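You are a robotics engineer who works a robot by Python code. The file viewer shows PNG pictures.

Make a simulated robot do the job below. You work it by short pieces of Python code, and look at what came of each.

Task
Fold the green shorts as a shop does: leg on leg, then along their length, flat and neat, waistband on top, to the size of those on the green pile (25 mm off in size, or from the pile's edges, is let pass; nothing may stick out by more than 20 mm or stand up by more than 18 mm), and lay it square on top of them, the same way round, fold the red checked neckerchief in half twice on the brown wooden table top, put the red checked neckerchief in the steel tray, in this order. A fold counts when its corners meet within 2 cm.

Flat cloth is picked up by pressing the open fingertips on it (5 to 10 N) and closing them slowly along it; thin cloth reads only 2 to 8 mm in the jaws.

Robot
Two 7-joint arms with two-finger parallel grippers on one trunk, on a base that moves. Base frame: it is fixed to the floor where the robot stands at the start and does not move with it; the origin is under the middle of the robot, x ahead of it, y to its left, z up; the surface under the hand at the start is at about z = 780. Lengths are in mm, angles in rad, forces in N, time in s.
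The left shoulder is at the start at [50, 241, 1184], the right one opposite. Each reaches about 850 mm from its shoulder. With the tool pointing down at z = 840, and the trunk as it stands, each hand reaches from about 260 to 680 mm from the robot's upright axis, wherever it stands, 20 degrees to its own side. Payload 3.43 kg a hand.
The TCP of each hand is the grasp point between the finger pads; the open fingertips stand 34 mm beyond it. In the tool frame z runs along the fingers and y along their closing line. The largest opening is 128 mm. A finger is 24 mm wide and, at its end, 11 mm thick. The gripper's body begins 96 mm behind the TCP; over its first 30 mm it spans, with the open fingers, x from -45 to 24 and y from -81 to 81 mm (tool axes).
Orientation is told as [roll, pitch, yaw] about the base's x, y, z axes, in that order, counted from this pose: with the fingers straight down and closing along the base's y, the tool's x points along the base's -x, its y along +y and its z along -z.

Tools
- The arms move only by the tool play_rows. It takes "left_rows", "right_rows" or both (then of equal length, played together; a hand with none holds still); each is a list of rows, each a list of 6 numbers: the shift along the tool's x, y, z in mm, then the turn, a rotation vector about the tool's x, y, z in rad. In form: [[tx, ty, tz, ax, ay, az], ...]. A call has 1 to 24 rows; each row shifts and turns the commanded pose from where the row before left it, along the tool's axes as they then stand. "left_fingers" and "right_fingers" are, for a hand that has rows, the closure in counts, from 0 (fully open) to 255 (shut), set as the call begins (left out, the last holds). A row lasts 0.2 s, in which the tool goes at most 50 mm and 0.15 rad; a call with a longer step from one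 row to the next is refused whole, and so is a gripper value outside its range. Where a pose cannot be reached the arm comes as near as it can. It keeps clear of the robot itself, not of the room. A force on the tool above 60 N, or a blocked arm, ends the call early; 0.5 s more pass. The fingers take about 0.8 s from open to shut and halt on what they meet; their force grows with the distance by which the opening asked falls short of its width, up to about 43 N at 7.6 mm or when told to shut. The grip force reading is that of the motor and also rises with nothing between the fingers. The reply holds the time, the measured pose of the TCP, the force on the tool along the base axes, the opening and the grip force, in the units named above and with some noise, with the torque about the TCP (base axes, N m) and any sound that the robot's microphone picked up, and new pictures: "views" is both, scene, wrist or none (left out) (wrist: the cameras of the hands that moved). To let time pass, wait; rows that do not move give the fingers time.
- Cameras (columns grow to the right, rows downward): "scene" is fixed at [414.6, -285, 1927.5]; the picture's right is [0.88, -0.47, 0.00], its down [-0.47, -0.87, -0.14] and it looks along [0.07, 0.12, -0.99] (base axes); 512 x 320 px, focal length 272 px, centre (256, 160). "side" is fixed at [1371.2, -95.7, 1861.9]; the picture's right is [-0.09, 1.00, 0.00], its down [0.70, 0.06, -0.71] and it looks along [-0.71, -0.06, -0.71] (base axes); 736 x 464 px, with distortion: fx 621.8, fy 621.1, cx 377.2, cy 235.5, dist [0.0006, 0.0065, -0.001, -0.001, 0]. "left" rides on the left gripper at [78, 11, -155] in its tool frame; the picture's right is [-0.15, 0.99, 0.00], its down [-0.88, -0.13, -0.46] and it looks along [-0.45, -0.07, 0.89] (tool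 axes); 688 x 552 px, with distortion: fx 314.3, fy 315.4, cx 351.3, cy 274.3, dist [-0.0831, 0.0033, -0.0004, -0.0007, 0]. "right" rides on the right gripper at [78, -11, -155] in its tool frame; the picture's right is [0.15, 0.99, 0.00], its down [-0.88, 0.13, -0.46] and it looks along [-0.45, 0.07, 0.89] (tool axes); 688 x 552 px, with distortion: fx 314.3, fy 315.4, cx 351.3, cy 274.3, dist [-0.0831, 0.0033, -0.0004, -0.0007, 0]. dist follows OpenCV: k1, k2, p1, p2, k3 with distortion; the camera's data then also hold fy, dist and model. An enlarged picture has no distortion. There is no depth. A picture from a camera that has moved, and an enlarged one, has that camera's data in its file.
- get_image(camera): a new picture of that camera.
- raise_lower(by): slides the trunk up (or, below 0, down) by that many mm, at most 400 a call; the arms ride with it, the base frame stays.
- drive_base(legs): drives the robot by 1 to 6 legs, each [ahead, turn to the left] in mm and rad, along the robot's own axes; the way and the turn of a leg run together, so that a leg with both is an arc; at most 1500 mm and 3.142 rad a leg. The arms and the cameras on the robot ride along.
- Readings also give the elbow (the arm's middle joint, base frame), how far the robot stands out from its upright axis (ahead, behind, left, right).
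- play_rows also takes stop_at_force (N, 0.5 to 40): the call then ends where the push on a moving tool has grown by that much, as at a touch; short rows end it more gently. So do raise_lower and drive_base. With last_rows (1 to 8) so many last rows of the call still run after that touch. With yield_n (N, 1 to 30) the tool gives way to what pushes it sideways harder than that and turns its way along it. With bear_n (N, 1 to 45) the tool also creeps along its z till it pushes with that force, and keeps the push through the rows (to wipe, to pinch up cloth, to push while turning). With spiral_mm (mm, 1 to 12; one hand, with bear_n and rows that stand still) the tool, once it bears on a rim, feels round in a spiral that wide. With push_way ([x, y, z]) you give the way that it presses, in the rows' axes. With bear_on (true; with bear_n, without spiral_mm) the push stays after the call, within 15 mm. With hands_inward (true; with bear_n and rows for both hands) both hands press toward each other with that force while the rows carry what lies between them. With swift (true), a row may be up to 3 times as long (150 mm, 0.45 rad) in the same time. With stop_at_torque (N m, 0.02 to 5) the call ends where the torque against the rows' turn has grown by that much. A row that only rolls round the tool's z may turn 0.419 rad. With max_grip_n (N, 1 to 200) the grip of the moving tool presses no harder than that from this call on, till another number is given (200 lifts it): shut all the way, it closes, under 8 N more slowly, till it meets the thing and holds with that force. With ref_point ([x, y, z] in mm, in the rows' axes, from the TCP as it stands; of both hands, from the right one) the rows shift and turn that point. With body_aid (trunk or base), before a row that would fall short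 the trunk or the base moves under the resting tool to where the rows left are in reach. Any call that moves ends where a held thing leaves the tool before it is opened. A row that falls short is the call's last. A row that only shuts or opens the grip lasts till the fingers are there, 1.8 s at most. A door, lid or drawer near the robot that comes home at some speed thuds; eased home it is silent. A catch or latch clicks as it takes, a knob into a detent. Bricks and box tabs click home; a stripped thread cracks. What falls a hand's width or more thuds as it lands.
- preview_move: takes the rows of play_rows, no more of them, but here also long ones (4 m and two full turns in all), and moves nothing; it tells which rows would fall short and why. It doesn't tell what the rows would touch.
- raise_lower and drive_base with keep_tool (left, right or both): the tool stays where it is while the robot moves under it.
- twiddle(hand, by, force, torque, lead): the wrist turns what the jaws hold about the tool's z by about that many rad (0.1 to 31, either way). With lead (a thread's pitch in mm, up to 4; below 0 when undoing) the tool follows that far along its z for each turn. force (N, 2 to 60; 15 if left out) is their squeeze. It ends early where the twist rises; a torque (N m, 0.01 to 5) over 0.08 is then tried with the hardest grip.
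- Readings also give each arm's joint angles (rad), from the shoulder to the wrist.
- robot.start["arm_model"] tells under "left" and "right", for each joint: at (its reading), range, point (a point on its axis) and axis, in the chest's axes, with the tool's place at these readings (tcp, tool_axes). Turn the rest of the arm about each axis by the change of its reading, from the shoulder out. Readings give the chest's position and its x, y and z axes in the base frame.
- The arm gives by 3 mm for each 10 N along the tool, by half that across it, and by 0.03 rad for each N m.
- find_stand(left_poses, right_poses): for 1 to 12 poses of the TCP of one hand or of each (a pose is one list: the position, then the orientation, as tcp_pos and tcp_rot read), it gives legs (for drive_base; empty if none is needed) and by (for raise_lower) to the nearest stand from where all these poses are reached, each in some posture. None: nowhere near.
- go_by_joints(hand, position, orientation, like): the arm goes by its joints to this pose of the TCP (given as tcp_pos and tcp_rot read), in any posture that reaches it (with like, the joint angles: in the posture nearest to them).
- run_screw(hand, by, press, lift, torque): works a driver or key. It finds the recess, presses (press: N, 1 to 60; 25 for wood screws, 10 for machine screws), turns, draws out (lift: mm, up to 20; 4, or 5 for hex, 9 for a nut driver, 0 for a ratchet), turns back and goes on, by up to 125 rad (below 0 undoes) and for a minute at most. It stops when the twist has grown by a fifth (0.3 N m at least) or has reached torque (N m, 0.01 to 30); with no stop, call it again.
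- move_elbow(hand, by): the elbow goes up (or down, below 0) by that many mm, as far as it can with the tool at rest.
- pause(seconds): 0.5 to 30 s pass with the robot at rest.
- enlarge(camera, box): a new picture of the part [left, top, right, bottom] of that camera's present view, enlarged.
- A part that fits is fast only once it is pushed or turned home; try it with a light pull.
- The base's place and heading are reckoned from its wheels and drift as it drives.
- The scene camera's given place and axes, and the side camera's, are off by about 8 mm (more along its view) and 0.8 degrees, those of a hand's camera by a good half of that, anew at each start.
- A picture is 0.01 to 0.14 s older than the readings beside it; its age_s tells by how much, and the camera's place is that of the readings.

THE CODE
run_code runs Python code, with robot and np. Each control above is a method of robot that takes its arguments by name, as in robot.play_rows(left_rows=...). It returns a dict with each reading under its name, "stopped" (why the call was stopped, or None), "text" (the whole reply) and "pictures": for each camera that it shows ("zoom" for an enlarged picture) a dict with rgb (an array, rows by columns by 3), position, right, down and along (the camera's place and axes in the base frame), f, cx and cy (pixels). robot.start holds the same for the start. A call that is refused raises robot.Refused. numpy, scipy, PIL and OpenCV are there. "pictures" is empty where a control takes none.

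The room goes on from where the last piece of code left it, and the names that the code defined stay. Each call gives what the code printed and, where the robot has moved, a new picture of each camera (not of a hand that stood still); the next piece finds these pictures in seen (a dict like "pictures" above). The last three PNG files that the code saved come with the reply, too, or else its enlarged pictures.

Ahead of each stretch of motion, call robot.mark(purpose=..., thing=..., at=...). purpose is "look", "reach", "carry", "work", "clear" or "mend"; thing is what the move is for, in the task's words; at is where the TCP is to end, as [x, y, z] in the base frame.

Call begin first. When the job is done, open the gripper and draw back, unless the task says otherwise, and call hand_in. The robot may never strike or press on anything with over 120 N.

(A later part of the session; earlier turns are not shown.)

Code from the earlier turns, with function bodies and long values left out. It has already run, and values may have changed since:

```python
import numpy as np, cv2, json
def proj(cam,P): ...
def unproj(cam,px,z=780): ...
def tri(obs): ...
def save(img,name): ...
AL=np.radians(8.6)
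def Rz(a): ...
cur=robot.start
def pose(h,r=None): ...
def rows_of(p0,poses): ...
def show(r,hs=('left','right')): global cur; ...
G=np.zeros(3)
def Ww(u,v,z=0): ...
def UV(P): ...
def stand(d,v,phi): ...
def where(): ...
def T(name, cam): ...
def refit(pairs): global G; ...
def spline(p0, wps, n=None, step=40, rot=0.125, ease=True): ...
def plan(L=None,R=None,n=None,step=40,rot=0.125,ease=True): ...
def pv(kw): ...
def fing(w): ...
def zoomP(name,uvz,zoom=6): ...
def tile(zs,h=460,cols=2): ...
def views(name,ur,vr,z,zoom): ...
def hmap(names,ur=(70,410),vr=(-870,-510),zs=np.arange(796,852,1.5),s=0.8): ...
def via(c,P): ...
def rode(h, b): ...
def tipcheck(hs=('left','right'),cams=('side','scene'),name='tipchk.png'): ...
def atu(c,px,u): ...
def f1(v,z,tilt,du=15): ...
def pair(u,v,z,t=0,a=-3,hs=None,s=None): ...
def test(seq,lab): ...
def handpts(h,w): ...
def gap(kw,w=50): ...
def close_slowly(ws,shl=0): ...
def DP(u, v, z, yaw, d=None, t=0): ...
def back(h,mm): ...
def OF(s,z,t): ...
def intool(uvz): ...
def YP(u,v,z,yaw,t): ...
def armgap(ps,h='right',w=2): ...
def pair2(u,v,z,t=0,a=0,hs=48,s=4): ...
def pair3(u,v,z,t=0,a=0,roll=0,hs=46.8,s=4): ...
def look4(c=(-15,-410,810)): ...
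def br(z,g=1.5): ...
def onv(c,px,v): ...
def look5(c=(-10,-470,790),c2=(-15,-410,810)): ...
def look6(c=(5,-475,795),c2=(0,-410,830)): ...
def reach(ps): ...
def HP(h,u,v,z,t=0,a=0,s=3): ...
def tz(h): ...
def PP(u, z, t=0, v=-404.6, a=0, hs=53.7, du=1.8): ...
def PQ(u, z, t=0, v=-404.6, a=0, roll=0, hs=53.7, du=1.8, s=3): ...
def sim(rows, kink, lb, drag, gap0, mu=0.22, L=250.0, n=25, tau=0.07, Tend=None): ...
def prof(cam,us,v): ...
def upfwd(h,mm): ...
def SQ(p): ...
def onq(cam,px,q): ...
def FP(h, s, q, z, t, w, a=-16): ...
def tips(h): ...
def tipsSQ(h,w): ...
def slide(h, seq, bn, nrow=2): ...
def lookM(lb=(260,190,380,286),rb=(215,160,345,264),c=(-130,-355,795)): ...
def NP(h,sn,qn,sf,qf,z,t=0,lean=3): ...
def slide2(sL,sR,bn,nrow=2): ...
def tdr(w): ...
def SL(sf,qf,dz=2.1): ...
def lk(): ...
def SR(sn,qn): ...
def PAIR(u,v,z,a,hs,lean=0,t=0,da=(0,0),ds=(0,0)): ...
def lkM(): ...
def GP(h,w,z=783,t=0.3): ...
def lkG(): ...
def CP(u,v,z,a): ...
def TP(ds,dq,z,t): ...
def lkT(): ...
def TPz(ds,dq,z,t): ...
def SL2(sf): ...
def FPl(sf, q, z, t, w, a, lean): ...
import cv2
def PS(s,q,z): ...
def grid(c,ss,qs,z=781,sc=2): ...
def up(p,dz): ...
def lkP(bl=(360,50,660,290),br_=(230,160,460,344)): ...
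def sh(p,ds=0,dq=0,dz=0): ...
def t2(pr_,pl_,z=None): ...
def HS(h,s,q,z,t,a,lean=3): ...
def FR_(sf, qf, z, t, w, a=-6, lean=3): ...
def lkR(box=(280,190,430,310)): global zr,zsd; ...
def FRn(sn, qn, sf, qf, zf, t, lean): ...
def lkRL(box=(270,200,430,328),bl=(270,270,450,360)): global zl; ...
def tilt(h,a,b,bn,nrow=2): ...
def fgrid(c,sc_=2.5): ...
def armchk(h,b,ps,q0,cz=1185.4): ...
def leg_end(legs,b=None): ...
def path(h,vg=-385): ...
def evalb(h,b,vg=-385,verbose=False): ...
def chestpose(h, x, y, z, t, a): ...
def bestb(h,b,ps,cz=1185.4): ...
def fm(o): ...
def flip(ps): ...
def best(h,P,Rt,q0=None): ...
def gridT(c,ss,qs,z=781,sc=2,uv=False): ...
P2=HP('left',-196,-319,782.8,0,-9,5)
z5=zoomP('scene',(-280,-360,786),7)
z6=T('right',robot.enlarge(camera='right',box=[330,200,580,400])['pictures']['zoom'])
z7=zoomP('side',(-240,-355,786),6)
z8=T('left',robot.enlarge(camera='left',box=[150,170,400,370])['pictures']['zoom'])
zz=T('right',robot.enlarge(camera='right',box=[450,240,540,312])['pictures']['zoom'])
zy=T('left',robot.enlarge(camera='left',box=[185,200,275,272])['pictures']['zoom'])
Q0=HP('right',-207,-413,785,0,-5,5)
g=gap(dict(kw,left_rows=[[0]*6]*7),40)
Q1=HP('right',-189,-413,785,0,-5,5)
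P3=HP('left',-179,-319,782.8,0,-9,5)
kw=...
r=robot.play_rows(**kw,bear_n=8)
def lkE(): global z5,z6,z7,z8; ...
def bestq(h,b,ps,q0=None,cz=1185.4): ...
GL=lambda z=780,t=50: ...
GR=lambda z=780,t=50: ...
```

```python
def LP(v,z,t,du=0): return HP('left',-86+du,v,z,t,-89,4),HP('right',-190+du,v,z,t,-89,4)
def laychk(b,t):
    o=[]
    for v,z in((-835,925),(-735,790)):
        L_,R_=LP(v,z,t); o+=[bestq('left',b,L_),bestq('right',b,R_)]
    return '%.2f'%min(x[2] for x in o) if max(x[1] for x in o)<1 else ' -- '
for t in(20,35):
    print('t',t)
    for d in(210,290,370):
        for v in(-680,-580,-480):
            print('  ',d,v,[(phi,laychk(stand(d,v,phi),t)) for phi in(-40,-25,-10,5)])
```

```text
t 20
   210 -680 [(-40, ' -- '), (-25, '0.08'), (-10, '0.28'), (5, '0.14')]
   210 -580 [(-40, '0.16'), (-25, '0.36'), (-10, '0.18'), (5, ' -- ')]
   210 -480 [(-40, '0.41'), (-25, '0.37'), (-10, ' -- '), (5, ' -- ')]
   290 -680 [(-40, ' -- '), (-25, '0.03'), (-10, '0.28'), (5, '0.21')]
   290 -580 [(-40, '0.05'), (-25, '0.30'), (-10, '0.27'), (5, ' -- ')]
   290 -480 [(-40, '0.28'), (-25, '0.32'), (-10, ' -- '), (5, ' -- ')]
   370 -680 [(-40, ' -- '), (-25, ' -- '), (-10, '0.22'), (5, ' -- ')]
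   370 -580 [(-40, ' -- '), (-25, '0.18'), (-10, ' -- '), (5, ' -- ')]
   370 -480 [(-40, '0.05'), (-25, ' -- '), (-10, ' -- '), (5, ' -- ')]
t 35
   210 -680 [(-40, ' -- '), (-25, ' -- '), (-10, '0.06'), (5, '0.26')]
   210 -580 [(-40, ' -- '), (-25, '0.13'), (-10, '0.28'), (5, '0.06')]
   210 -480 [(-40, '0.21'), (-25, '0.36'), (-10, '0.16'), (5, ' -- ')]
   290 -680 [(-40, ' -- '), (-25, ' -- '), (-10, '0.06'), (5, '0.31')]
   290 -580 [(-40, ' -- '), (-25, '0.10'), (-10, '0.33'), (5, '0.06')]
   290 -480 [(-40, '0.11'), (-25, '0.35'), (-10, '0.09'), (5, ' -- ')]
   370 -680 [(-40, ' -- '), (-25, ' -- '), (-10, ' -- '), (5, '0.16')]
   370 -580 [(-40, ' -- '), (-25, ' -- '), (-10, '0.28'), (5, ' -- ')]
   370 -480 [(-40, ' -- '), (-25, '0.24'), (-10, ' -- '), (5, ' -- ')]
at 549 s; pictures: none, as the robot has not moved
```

```python
Q2=HP('right',-184,-413,785,0,-5,5); P4=HP('left',-174.5,-319,782.8,0,-9,5)
robot.mark(purpose='carry',thing='red checked neckerchief',at=[float(x) for x in Q2[0]])
kw=dict(left_rows=rows_of(P3,spline(P3,[P4],2,40,0.125,False)),right_rows=rows_of(Q1,spline(Q1,[Q2],2,40,0.125,False)))
r=robot.play_rows(**kw,bear_n=8); show(r)
robot.mark(purpose='clear',thing='red checked neckerchief',at=[float(x) for x in up(Q2,70)[0]])
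r=robot.play_rows(**plan(L=[up(pose('left'),68)],R=[up(pose('right'),68)],n=4)); show(r)
z5=zoomP('scene',(-270,-360,786),7); z6=T('right',robot.enlarge(camera='right',box=[300,190,500,350])['pictures']['zoom']); z7=zoomP('side',(-240,-355,786),6); z8=T('left',robot.enlarge(camera='left',box=[190,170,390,330])['pictures']['zoom'])
save(tile([z6,z8,z7,z5]),'now.png')
def st_of(b): q=UV([b[0],b[1],0]); return np.round([-276-q[0],q[1],np.degrees(b[2]-AL-G[2])],1)
for legs in([[-70,-0.78],[-125,0],[-80,0.81]],[[-60,-0.72],[-150,0],[-60,0.75]]):
    print(legs,st_of(leg_end(legs)))
```

```text
t 549.7 stopped None base [199.0, -501.5, 0.837] chest z 1185.4
  left tip uvz [-175.9 -318.9  782.9] zaxis [-0.02 -0.08 -1.  ] F [-2.7 -1.9  7.5] w 4.6 g 0.2 q [ 1.36  0.36 -1.71  1.5  -1.67  1.33  1.86]
  right tip uvz [-186.5 -411.9  782.9] zaxis [ 0.01  0.08 -1.  ] F [-1.2 -2.5  8. ] w 5.2 g 0.4 q [ 1.4   0.3  -1.82  1.81 -1.86  1.26 -2.34]
t 551.1 stopped None base [199.0, -501.5, 0.837] chest z 1185.4
  left tip uvz [-175.5 -318.8  848.7] zaxis [-0.02 -0.08 -1.  ] F [-0.4 -1.2  1.9] w 4.6 g 0.0 q [ 1.47  0.39 -1.64  1.58 -1.59  1.44  1.89]
  right tip uvz [-184.2 -412.9  847.7] zaxis [ 0.01  0.08 -1.  ] F [ 2.1 -0.2 -1.7] w 5.0 g 0.0 q [ 1.51  0.33 -1.74  1.89 -1.74  1.36 -2.33]
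[[-70, -0.78], [-125, 0], [-80, 0.81]] [ 472.3 -695.5   42.2]
[[-60, -0.72], [-150, 0], [-60, 0.75]] [ 469.2 -696.8   42.2]
at 551 s; pictures: scene, right, left, side, now.png
```

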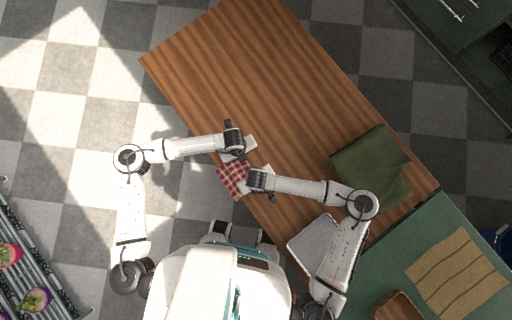

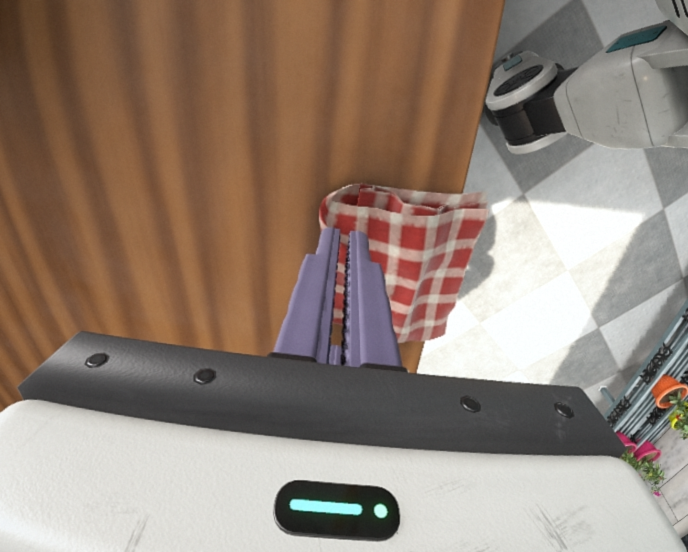

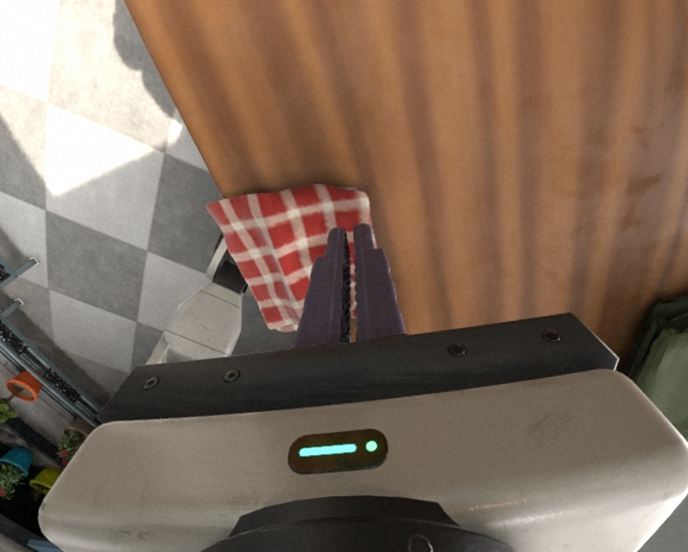

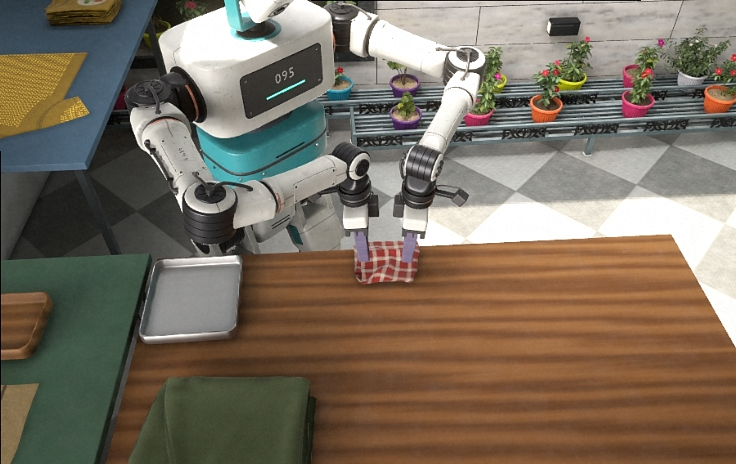

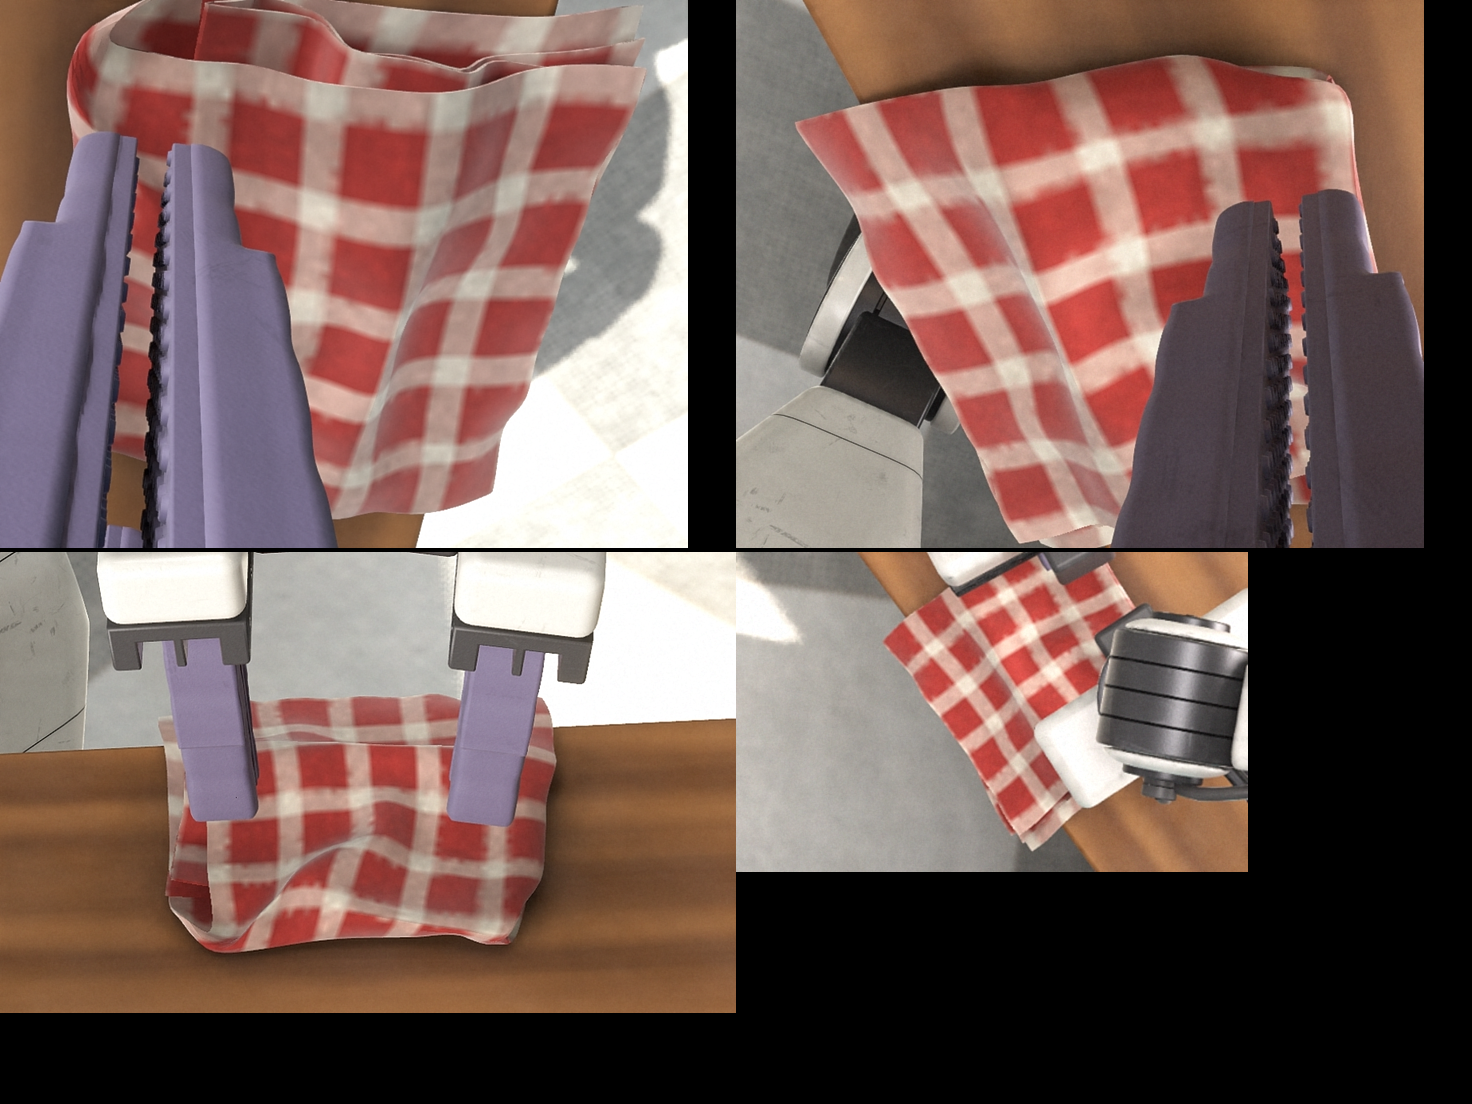

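```python
NLc=tri([(z6,(644,6)),(z7,(160,717-552)),(z5,(1033-736,851-552))]); 
FLc=tri([(z6,(644,68)),(z8,(1016-736,544))]); FLc2=tri([(z6,(644,68)),(z5,(1020-736,835-552))])
Mfc=tri([(z8,(795-736,123)),(z6,(493,492))]); Mfc2=tri([(z8,(795-736,123)),(z5,(884-736,641-552))])
print(NLc,FLc,FLc2,Mfc,Mfc2)
Cc=tri([(z8,(1331-736,76)),(z7,(508,941-552))]); print('centre corner',Cc)
Medge=unproj(z8,(862-736,104),783); print(Medge)
legs=[[-65,-0.78],[-130,0],[-70,0.81]]; print(st_of(leg_end(legs)))
robot.mark(purpose='reach',thing='red checked neckerchief',at=[float(x) for x in GR()[0]])
r=robot.drive_base(legs=legs); show(r); print(where())
```

```text
[-299.24 -437.07  772.6 ] [-299.73 -422.45  784.43] [-298.16 -425.58  788.48] [-296.52 -279.96  775.94] [-297.38 -281.36  772.59]
centre corner [-161.31 -309.78  781.49]
[-273.82 -279.43  783.  ]
[ 463.4 -690.5   42.2]
t 556.9 stopped None base [-49.8, -571.1, 0.862] chest z 1185.4
  left tip uvz [-440.9 -347.4  848.7] zaxis [-0.01 -0.08 -1.  ] F [-0.5 -0.9  1.3] w 4.6 g 0.1 q [ 1.46  0.39 -1.64  1.58 -1.59  1.43  1.89]
  right tip uvz [-447.4 -441.8  847.4] zaxis [ 0.01  0.08 -1.  ] F [ 0.9 -0.8  0.2] w 5.0 g 0.0 q [ 1.51  0.33 -1.74  1.89 -1.74  1.36 -2.33]
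[ 464.9  -694.78   41.89]
at 557 s; pictures: scene, right, left, side
```

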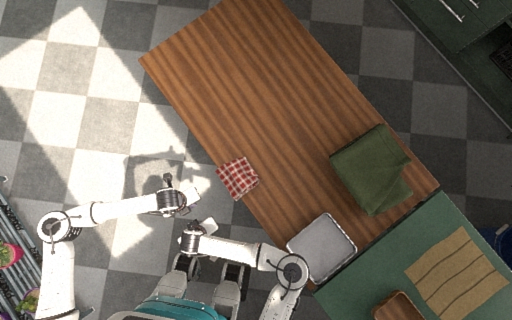

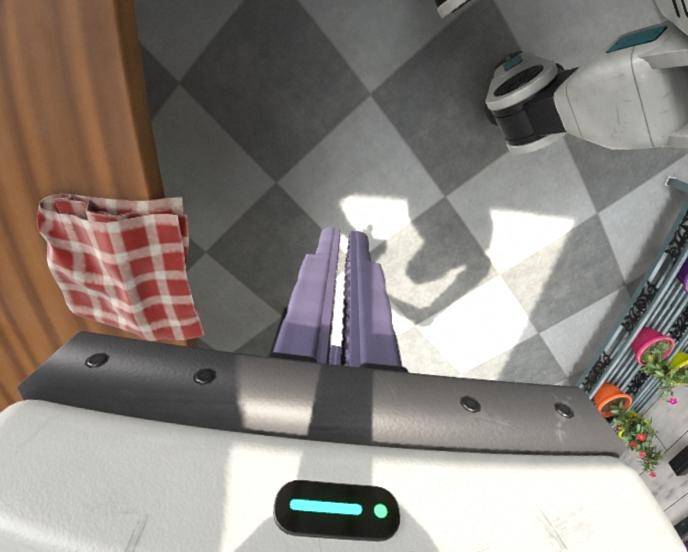

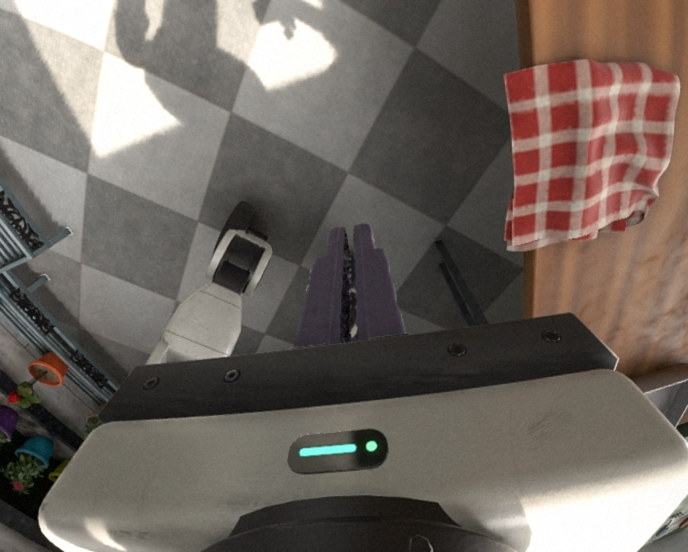

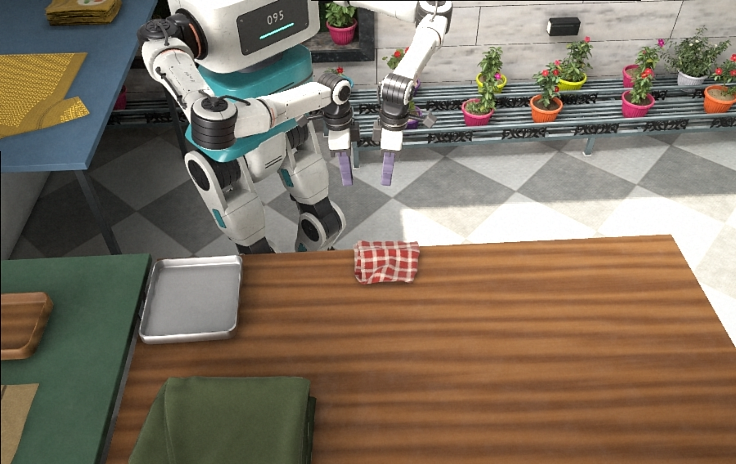

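```python
z6=T('right',robot.enlarge(camera='right',box=[20,170,240,346])['pictures']['zoom']); z8=T('left',robot.enlarge(camera='left',box=[440,50,688,260])['pictures']['zoom'])
save(tile([br(z6,1.3),br(z8,1.3)]),'now.png'); print(z8['rgb'].shape)
tipcheck()
```

```text
(548, 688, 3)
Traceback (most recent call last):
  File "code313", line 4, in <module>
    tipcheck()
    ~~~~~~~~^^
  File "code55", line 9, in tipcheck
    Tp={k:UV(v) for k,v in tips(cur,h).items()}; c0=np.mean(list(Tp.values()),0)
                           ~~~~^^^^^^^
TypeError: tips() takes 1 positional argument but 2 were given
at 557 s; pictures: now.png
```

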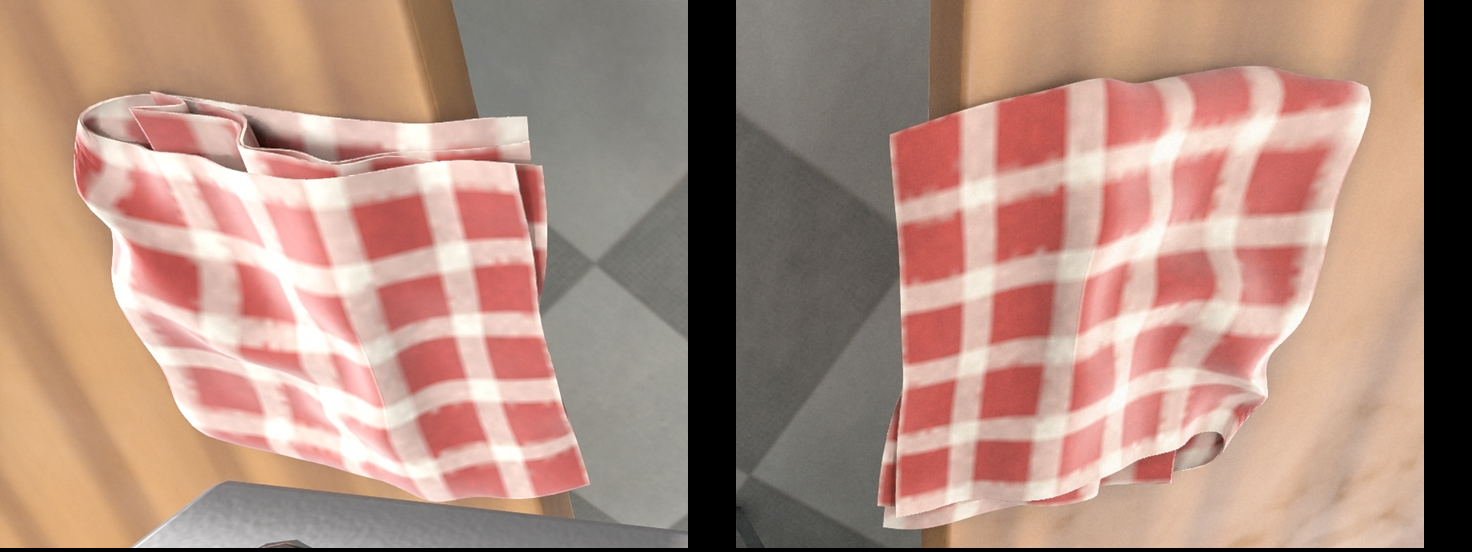

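```python
def t68(a,b): return tri([(z6,a),(z8,(b[0]-736,b[1]))])
o={'NL':t68((527,117),(883,528)),'FR':t68((542,166),(877,507)),'FL':t68((516,164),(896,517)),'Mf':t68((590,485),(890,134)),'Rf':t68((150,92),(1172,482))}
for k,v in o.items(): print(k,np.round(v,1))
print('edge R',[np.round(unproj(z6,p,780),1) for p in[(405,10),(436,112)]],'edge L',[np.round(unproj(z8,(p[0]-736,p[1]),780),1) for p in[(965,5),(963,100)]])
for z in(760,750,740): print(z,np.round(unproj(z6,(466,60),z),1),np.round(unproj(z8,(930-736,60),z),1))
print([np.round(unproj(z6,(527,117),772.6),1),np.round(unproj(z8,(890-736,134),775),1)])
```

```text
NL [-306.8 -437.9  773.1]
FR [-310.7 -423.5  777.3]
FL [-306.1 -426.4  784.2]
Mf [-302.5 -283.3  776.5]
Rf [-198.9 -440.   786.7]
edge R [array([-281.7, -469.5,  780. ]), array([-282.7, -439.5,  780. ])] edge L [array([-281.7, -255.9,  780. ]), array([-281.3, -280.2,  780. ])]
760 [-283.6 -450.4  760. ] [-282.  -267.3  760. ]
750 [-277.4 -447.3  750. ] [-277.2 -267.7  750. ]
740 [-271.2 -444.2  740. ] [-272.3 -268.1  740. ]
[array([-306.4, -437.7,  772.6]), array([-301.9, -283.4,  775. ])]
at 557 s; pictures: none, as the robot has not moved
```

```python
refit([(Ww(*NLc)[:2],Ww(*o['NL'])[:2]),(Ww(*Mfc)[:2],Ww(*o['Mf'])[:2]),(Ww(-275,-468.5,780)[:2],Ww(-281.9,-469.5,780)[:2]),(Ww(-275,-253,780)[:2],Ww(-281.6,-255.9,780)[:2])])
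print(where()); show(cur)
def LF(h,u,v,z,t,w,a=0,lean=4):
    # pose from the lower (near) fingertip's pad edge
    y=Rz(np.radians(a))@np.array([np.cos(np.radians(t)),0,np.sin(np.radians(t))]); c=np.array([u,v,z])+y*w/2
    return HP(h,c[0],c[1],c[2],t,a,lean)
def tipsUV(h,w=None):
    w=w or cur[h+'_width']; P,R=pose(h); c=P+R[:,2]*34
    return [np.round(UV(c+sg*R[:,1]*w/2),1) for sg in((-1,1) if h=='left' else (1,-1))]
print(tipsUV('left'),tipsUV('right'))
vL,vR=-307,-412
A1=[LF('left',-335,vL,756,52,66),LF('right',-335,vR,756,52,66)]
mid=[HP('left',-385,-325,825,26,-3,4),HP('right',-390,-428,825,26,-2,4)]
kw=plan(L=[mid[0],A1[0]],R=[mid[1],A1[1]],n=11); print(gap(kw,66)); pv(kw)
for h,p in zip(('left','right'),A1): print(bestq(h,cur['robot x, y, heading'],p))
```

```text
G [28.6  -8.28] -1.36 res [ 0.6 -1.  -0.6  1.3 -0.2 -1.1  0.2  0.9]
[ 456.65 -694.77   42.15]
t 556.9 stopped None base [-49.8, -571.1, 0.862] chest z 1185.4
  left tip uvz [-434.2 -346.1  848.7] zaxis [-0.01 -0.08 -1.  ] F [-0.5 -0.9  1.3] w 4.6 g 0.1 q [ 1.46  0.39 -1.64  1.58 -1.59  1.43  1.89]
  right tip uvz [-440.3 -440.4  847.4] zaxis [ 0.01  0.08 -1.  ] F [ 0.9 -0.8  0.2] w 5.0 g 0.0 q [ 1.51  0.33 -1.74  1.89 -1.74  1.36 -2.33]
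[array([-436.5, -345.8,  848.7]), array([-431.9, -346.4,  848.7])] [array([-442.8, -440.3,  847.4]), array([-437.8, -440.6,  847.4])]
[24. 26. 27. 29. 30. 30. 31. 32. 32. 32. 31.]
preview 11 rows 16.6 0.098 every row is in reach
(array([ 0.81,  0.6 , -1.3 ,  1.63, -2.45,  0.53,  1.95]), np.float64(0.2610002894385033), np.float64(0.41034998331472394))
(array([ 1.38, -0.11, -2.17,  1.51, -2.34,  1.72, -2.14]), np.float64(0.18017576384334527), np.float64(0.29136108187342735))
at 557 s; pictures: scene, side
```

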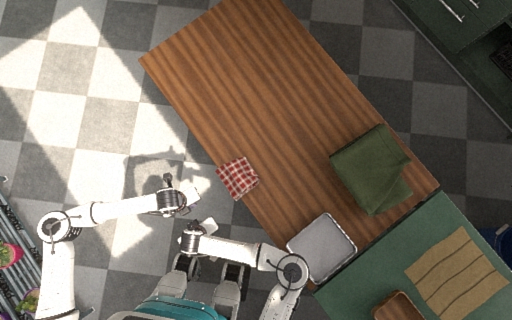

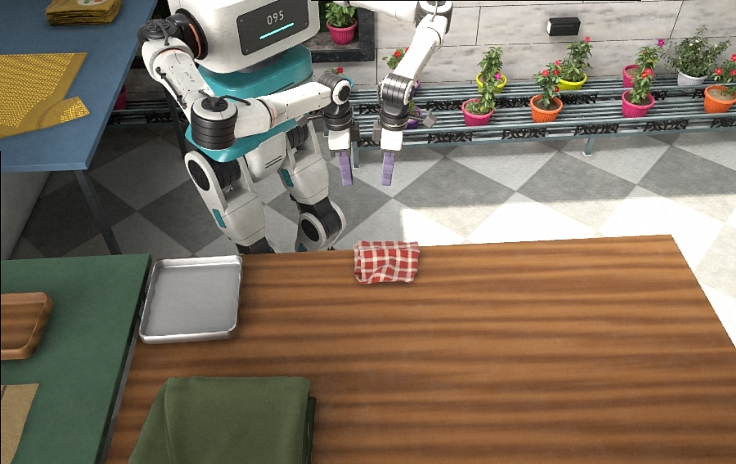

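```python
robot.mark(purpose='reach',thing='red checked neckerchief',at=[float(x) for x in A1[1][0]])
r=robot.play_rows(**kw,left_fingers=fing(66),right_fingers=fing(66)); show(r)
print(tipsUV('left'),tipsUV('right'))
def lkG2(br_=(230,150,470,342),bl=(230,150,470,342),c=(-280,-360,786),zm=6):
    global z5,z6,z7,z8
    z5=zoomP('scene',c,7); z6=T('right',robot.enlarge(camera='right',box=list(br_))['pictures']['zoom']); z7=zoomP('side',c,zm); z8=T('left',robot.enlarge(camera='left',box=list(bl))['pictures']['zoom'])
    save(tile([br(z6,1.3),br(z8,1.3),z7,z5]),'now.png')
lkG2((200,170,440,362),(260,150,500,342))
```

```text
t 559.9 stopped None base [-49.9, -571.1, 0.862] chest z 1184.7
  left tip uvz [-315.2 -307.3  782.1] zaxis [ 0.78 -0.09 -0.62] F [-2.7 -2.1 -0.8] w 65.4 g 0.0 q [ 0.98  0.62 -1.53  1.63 -2.53  0.45  2.19]
  right tip uvz [-314.7 -412.4  782.1] zaxis [ 0.79  0.05 -0.61] F [ 0.8 -2.  -0.2] w 66.2 g 0.1 q [ 1.45 -0.16 -2.26  1.52 -2.24  1.65 -2.08]
[array([-335.4, -307.2,  756.4]), array([-294.9, -307.4,  807.8])] [array([-335.1, -412.5,  756. ]), array([-294.3, -412.3,  808.2])]
at 560 s; pictures: scene, right, left, side, now.png
```

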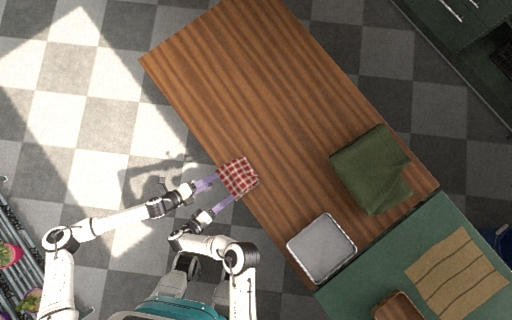

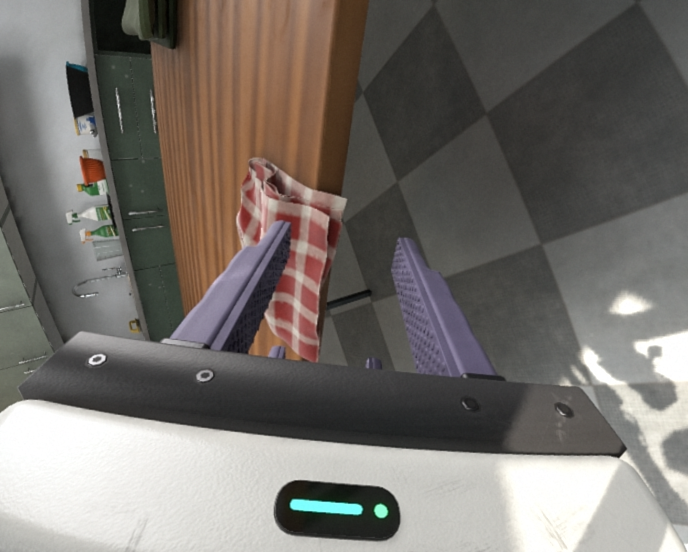

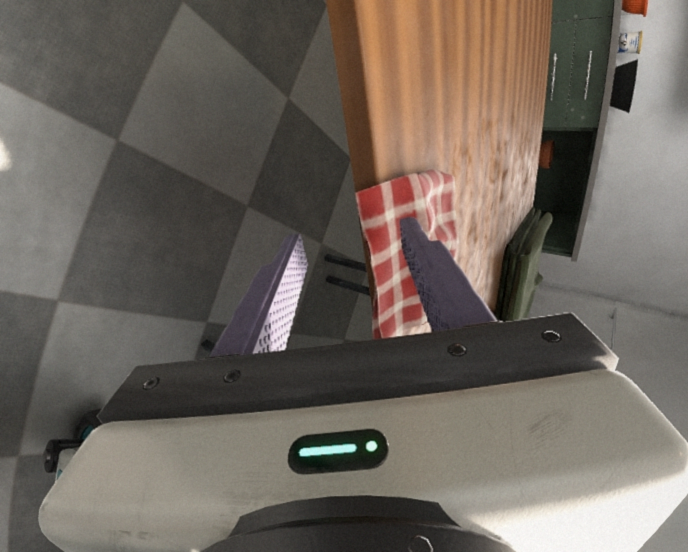

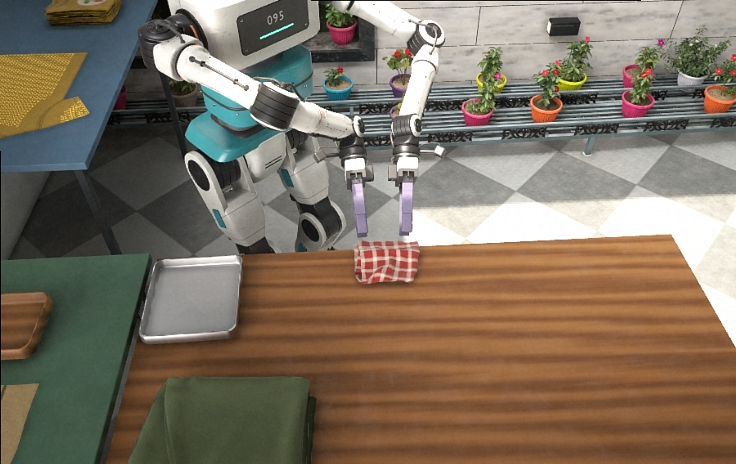

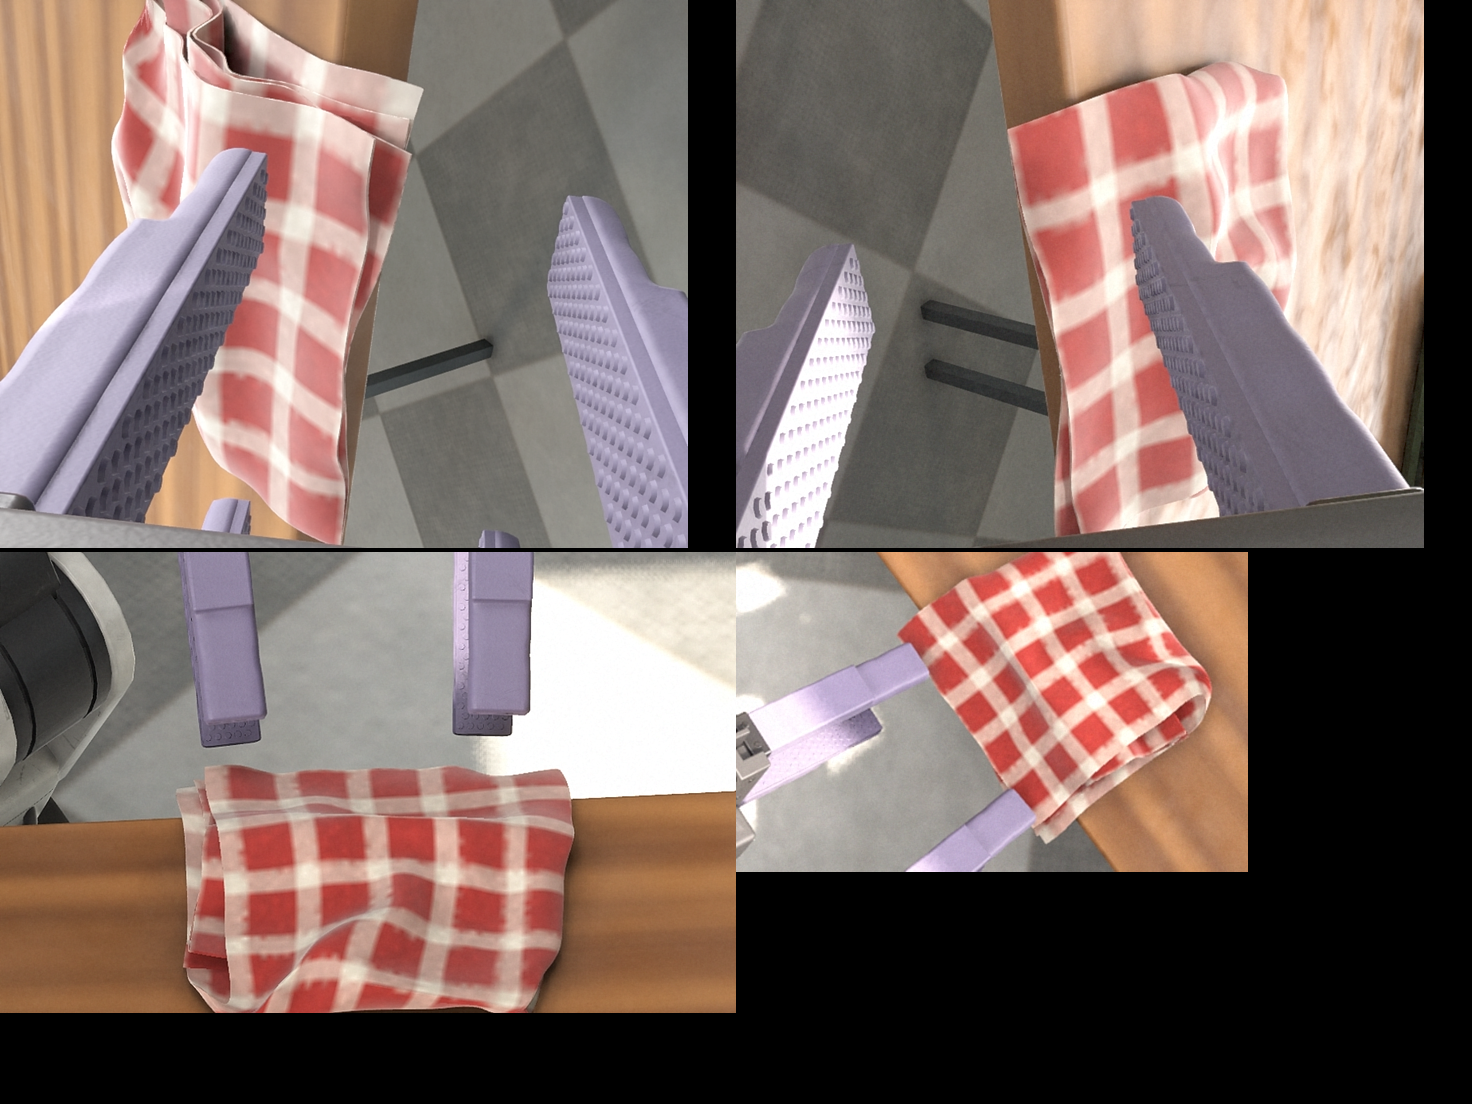

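```python
za=T('left',robot.enlarge(camera='left',box=[320,175,430,263])['pictures']['zoom']); zb=T('right',robot.enlarge(camera='right',box=[270,320,340,376])['pictures']['zoom'])
zc=T('right',robot.enlarge(camera='right',box=[280,180,390,268])['pictures']['zoom'])
def mark(c,pts,col=(0,0,255)):
    im=br(c,1.3)['rgb'].copy() if isinstance(br(c,1.3),dict) else br(c,1.3).copy()
    for P in pts:
        p=proj(c,np.array(P,float)); cv2.circle(im,(int(p[0]),int(p[1])),3,col,-1)
    return dict(c,rgb=im)
ed=[(-275,v,z) for v in range(-470,-240,10) for z in(780,758)]
save(tile([mark(za,ed+[Mfc]),mark(zb,ed+[Mfc]),mark(zc,ed+[NLc])]),'now.png')
```

```text
at 560 s; pictures: now.png
```

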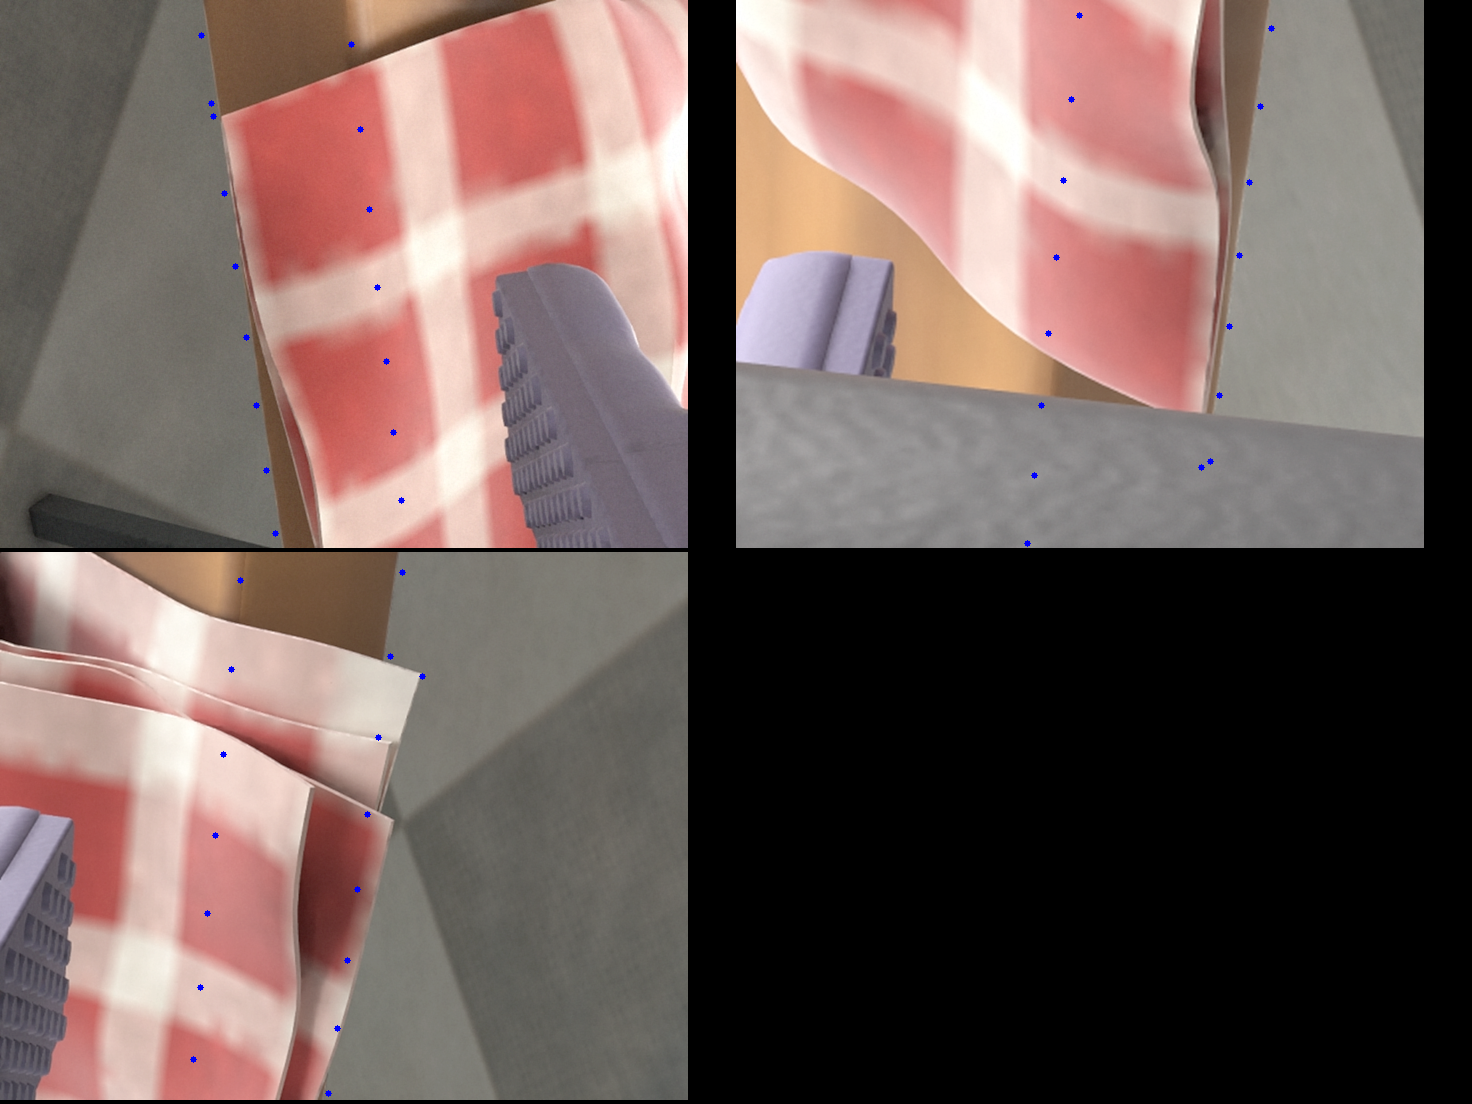

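```python
def LF2(u,z,w,t=52): return [LF('left',u,vL,z,t,w),LF('right',u,vR,z,t,w)]
S0=LF2(-281,752,66)
robot.mark(purpose='reach',thing='red checked neckerchief',at=[float(x) for x in LF2(-277.7,781.3,3)[1][0]])
m=LF2(-305,751,66)
kw=plan(L=[m[0],S0[0]],R=[m[1],S0[1]],n=4); assert pv(kw)
r=robot.play_rows(**kw); show(r); print(tipsUV('left'),tipsUV('right'))
def step2(a,b,w,n=1,**k):
    kw={}
    for h,p,q in(('left',a[0],b[0]),('right',a[1],b[1])):
        kw[h+'_rows']=rows_of(p,spline(p,[q],n,40,0.125,False)); 
        if w is not None: kw[h+'_fingers']=fing(w)
    r=robot.play_rows(**kw,**k); show(r); print('   ',tipsUV('left'),tipsUV('right')); return r
S1=LF2(-284.5,766,48); S2=LF2(-279,779,30)
r=step2([pose('left'),pose('right')],S1,48); r=step2([pose('left'),pose('right')],S2,30)
lkG2((260,170,420,298),(270,160,430,288))
```

```text
preview 4 rows 15.5 0.003 every row is in reach
t 561.1 stopped None base [-49.9, -571.1, 0.862] chest z 1186.3
  left tip uvz [-260.  -306.1  778.9] zaxis [ 0.79 -0.09 -0.61] F [-2.3 -2.4 -1.4] w 65.4 g 0.0 q [ 1.04  0.45 -1.57  1.4  -2.4   0.39  2.11]
  right tip uvz [-260.4 -412.7  778.7] zaxis [ 0.79  0.06 -0.61] F [ 0.6 -1.  -1.1] w 66.2 g 0.0 q [ 1.48 -0.07 -2.3   1.5  -2.28  1.54 -2.12]
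[array([-280.1, -306.2,  753.1]), array([-240. , -306.1,  804.7])] [array([-280.8, -412.5,  752.6]), array([-240. , -412.9,  804.8])]
t 562.0 stopped None base [-49.9, -571.1, 0.862] chest z 1186.1
  left tip uvz [-270.2 -307.5  784.3] zaxis [ 0.79 -0.08 -0.61] F [-1.8 -1.8  1.7] w 48.4 g 0.1 q [ 1.02  0.48 -1.54  1.46 -2.46  0.43  2.14]
  right tip uvz [-270.3 -411.7  784.7] zaxis [ 0.79  0.05 -0.61] F [ 1.9 -1.3 -2.9] w 48.2 g 0.1 q [ 1.49 -0.08 -2.29  1.51 -2.26  1.57 -2.13]
    [array([-285. , -307.6,  765.1]), array([-255.4, -307.4,  803.4])] [array([-285.2, -411.8,  765.7]), array([-255.5, -411.6,  803.7])]
t 562.7 stopped None base [-49.9, -571.1, 0.862] chest z 1186.1
  left tip uvz [-269.6 -307.   790.7] zaxis [ 0.78 -0.09 -0.62] F [-3.3 -1.7  1. ] w 30.4 g 0.0 q [ 1.04  0.49 -1.55  1.47 -2.43  0.45  2.12]
  right tip uvz [-269.8 -412.2  790.5] zaxis [ 0.79  0.05 -0.61] F [ 1.7 -0.9 -3.3] w 30.2 g 0.1 q [ 1.5  -0.08 -2.28  1.52 -2.25  1.57 -2.13]
    [array([-279. , -306.9,  778.8]), array([-260.2, -307. ,  802.7])] [array([-279.1, -412.3,  778.6]), array([-260.5, -412.2,  802.4])]
at 563 s; pictures: scene, right, left, side, now.png
```

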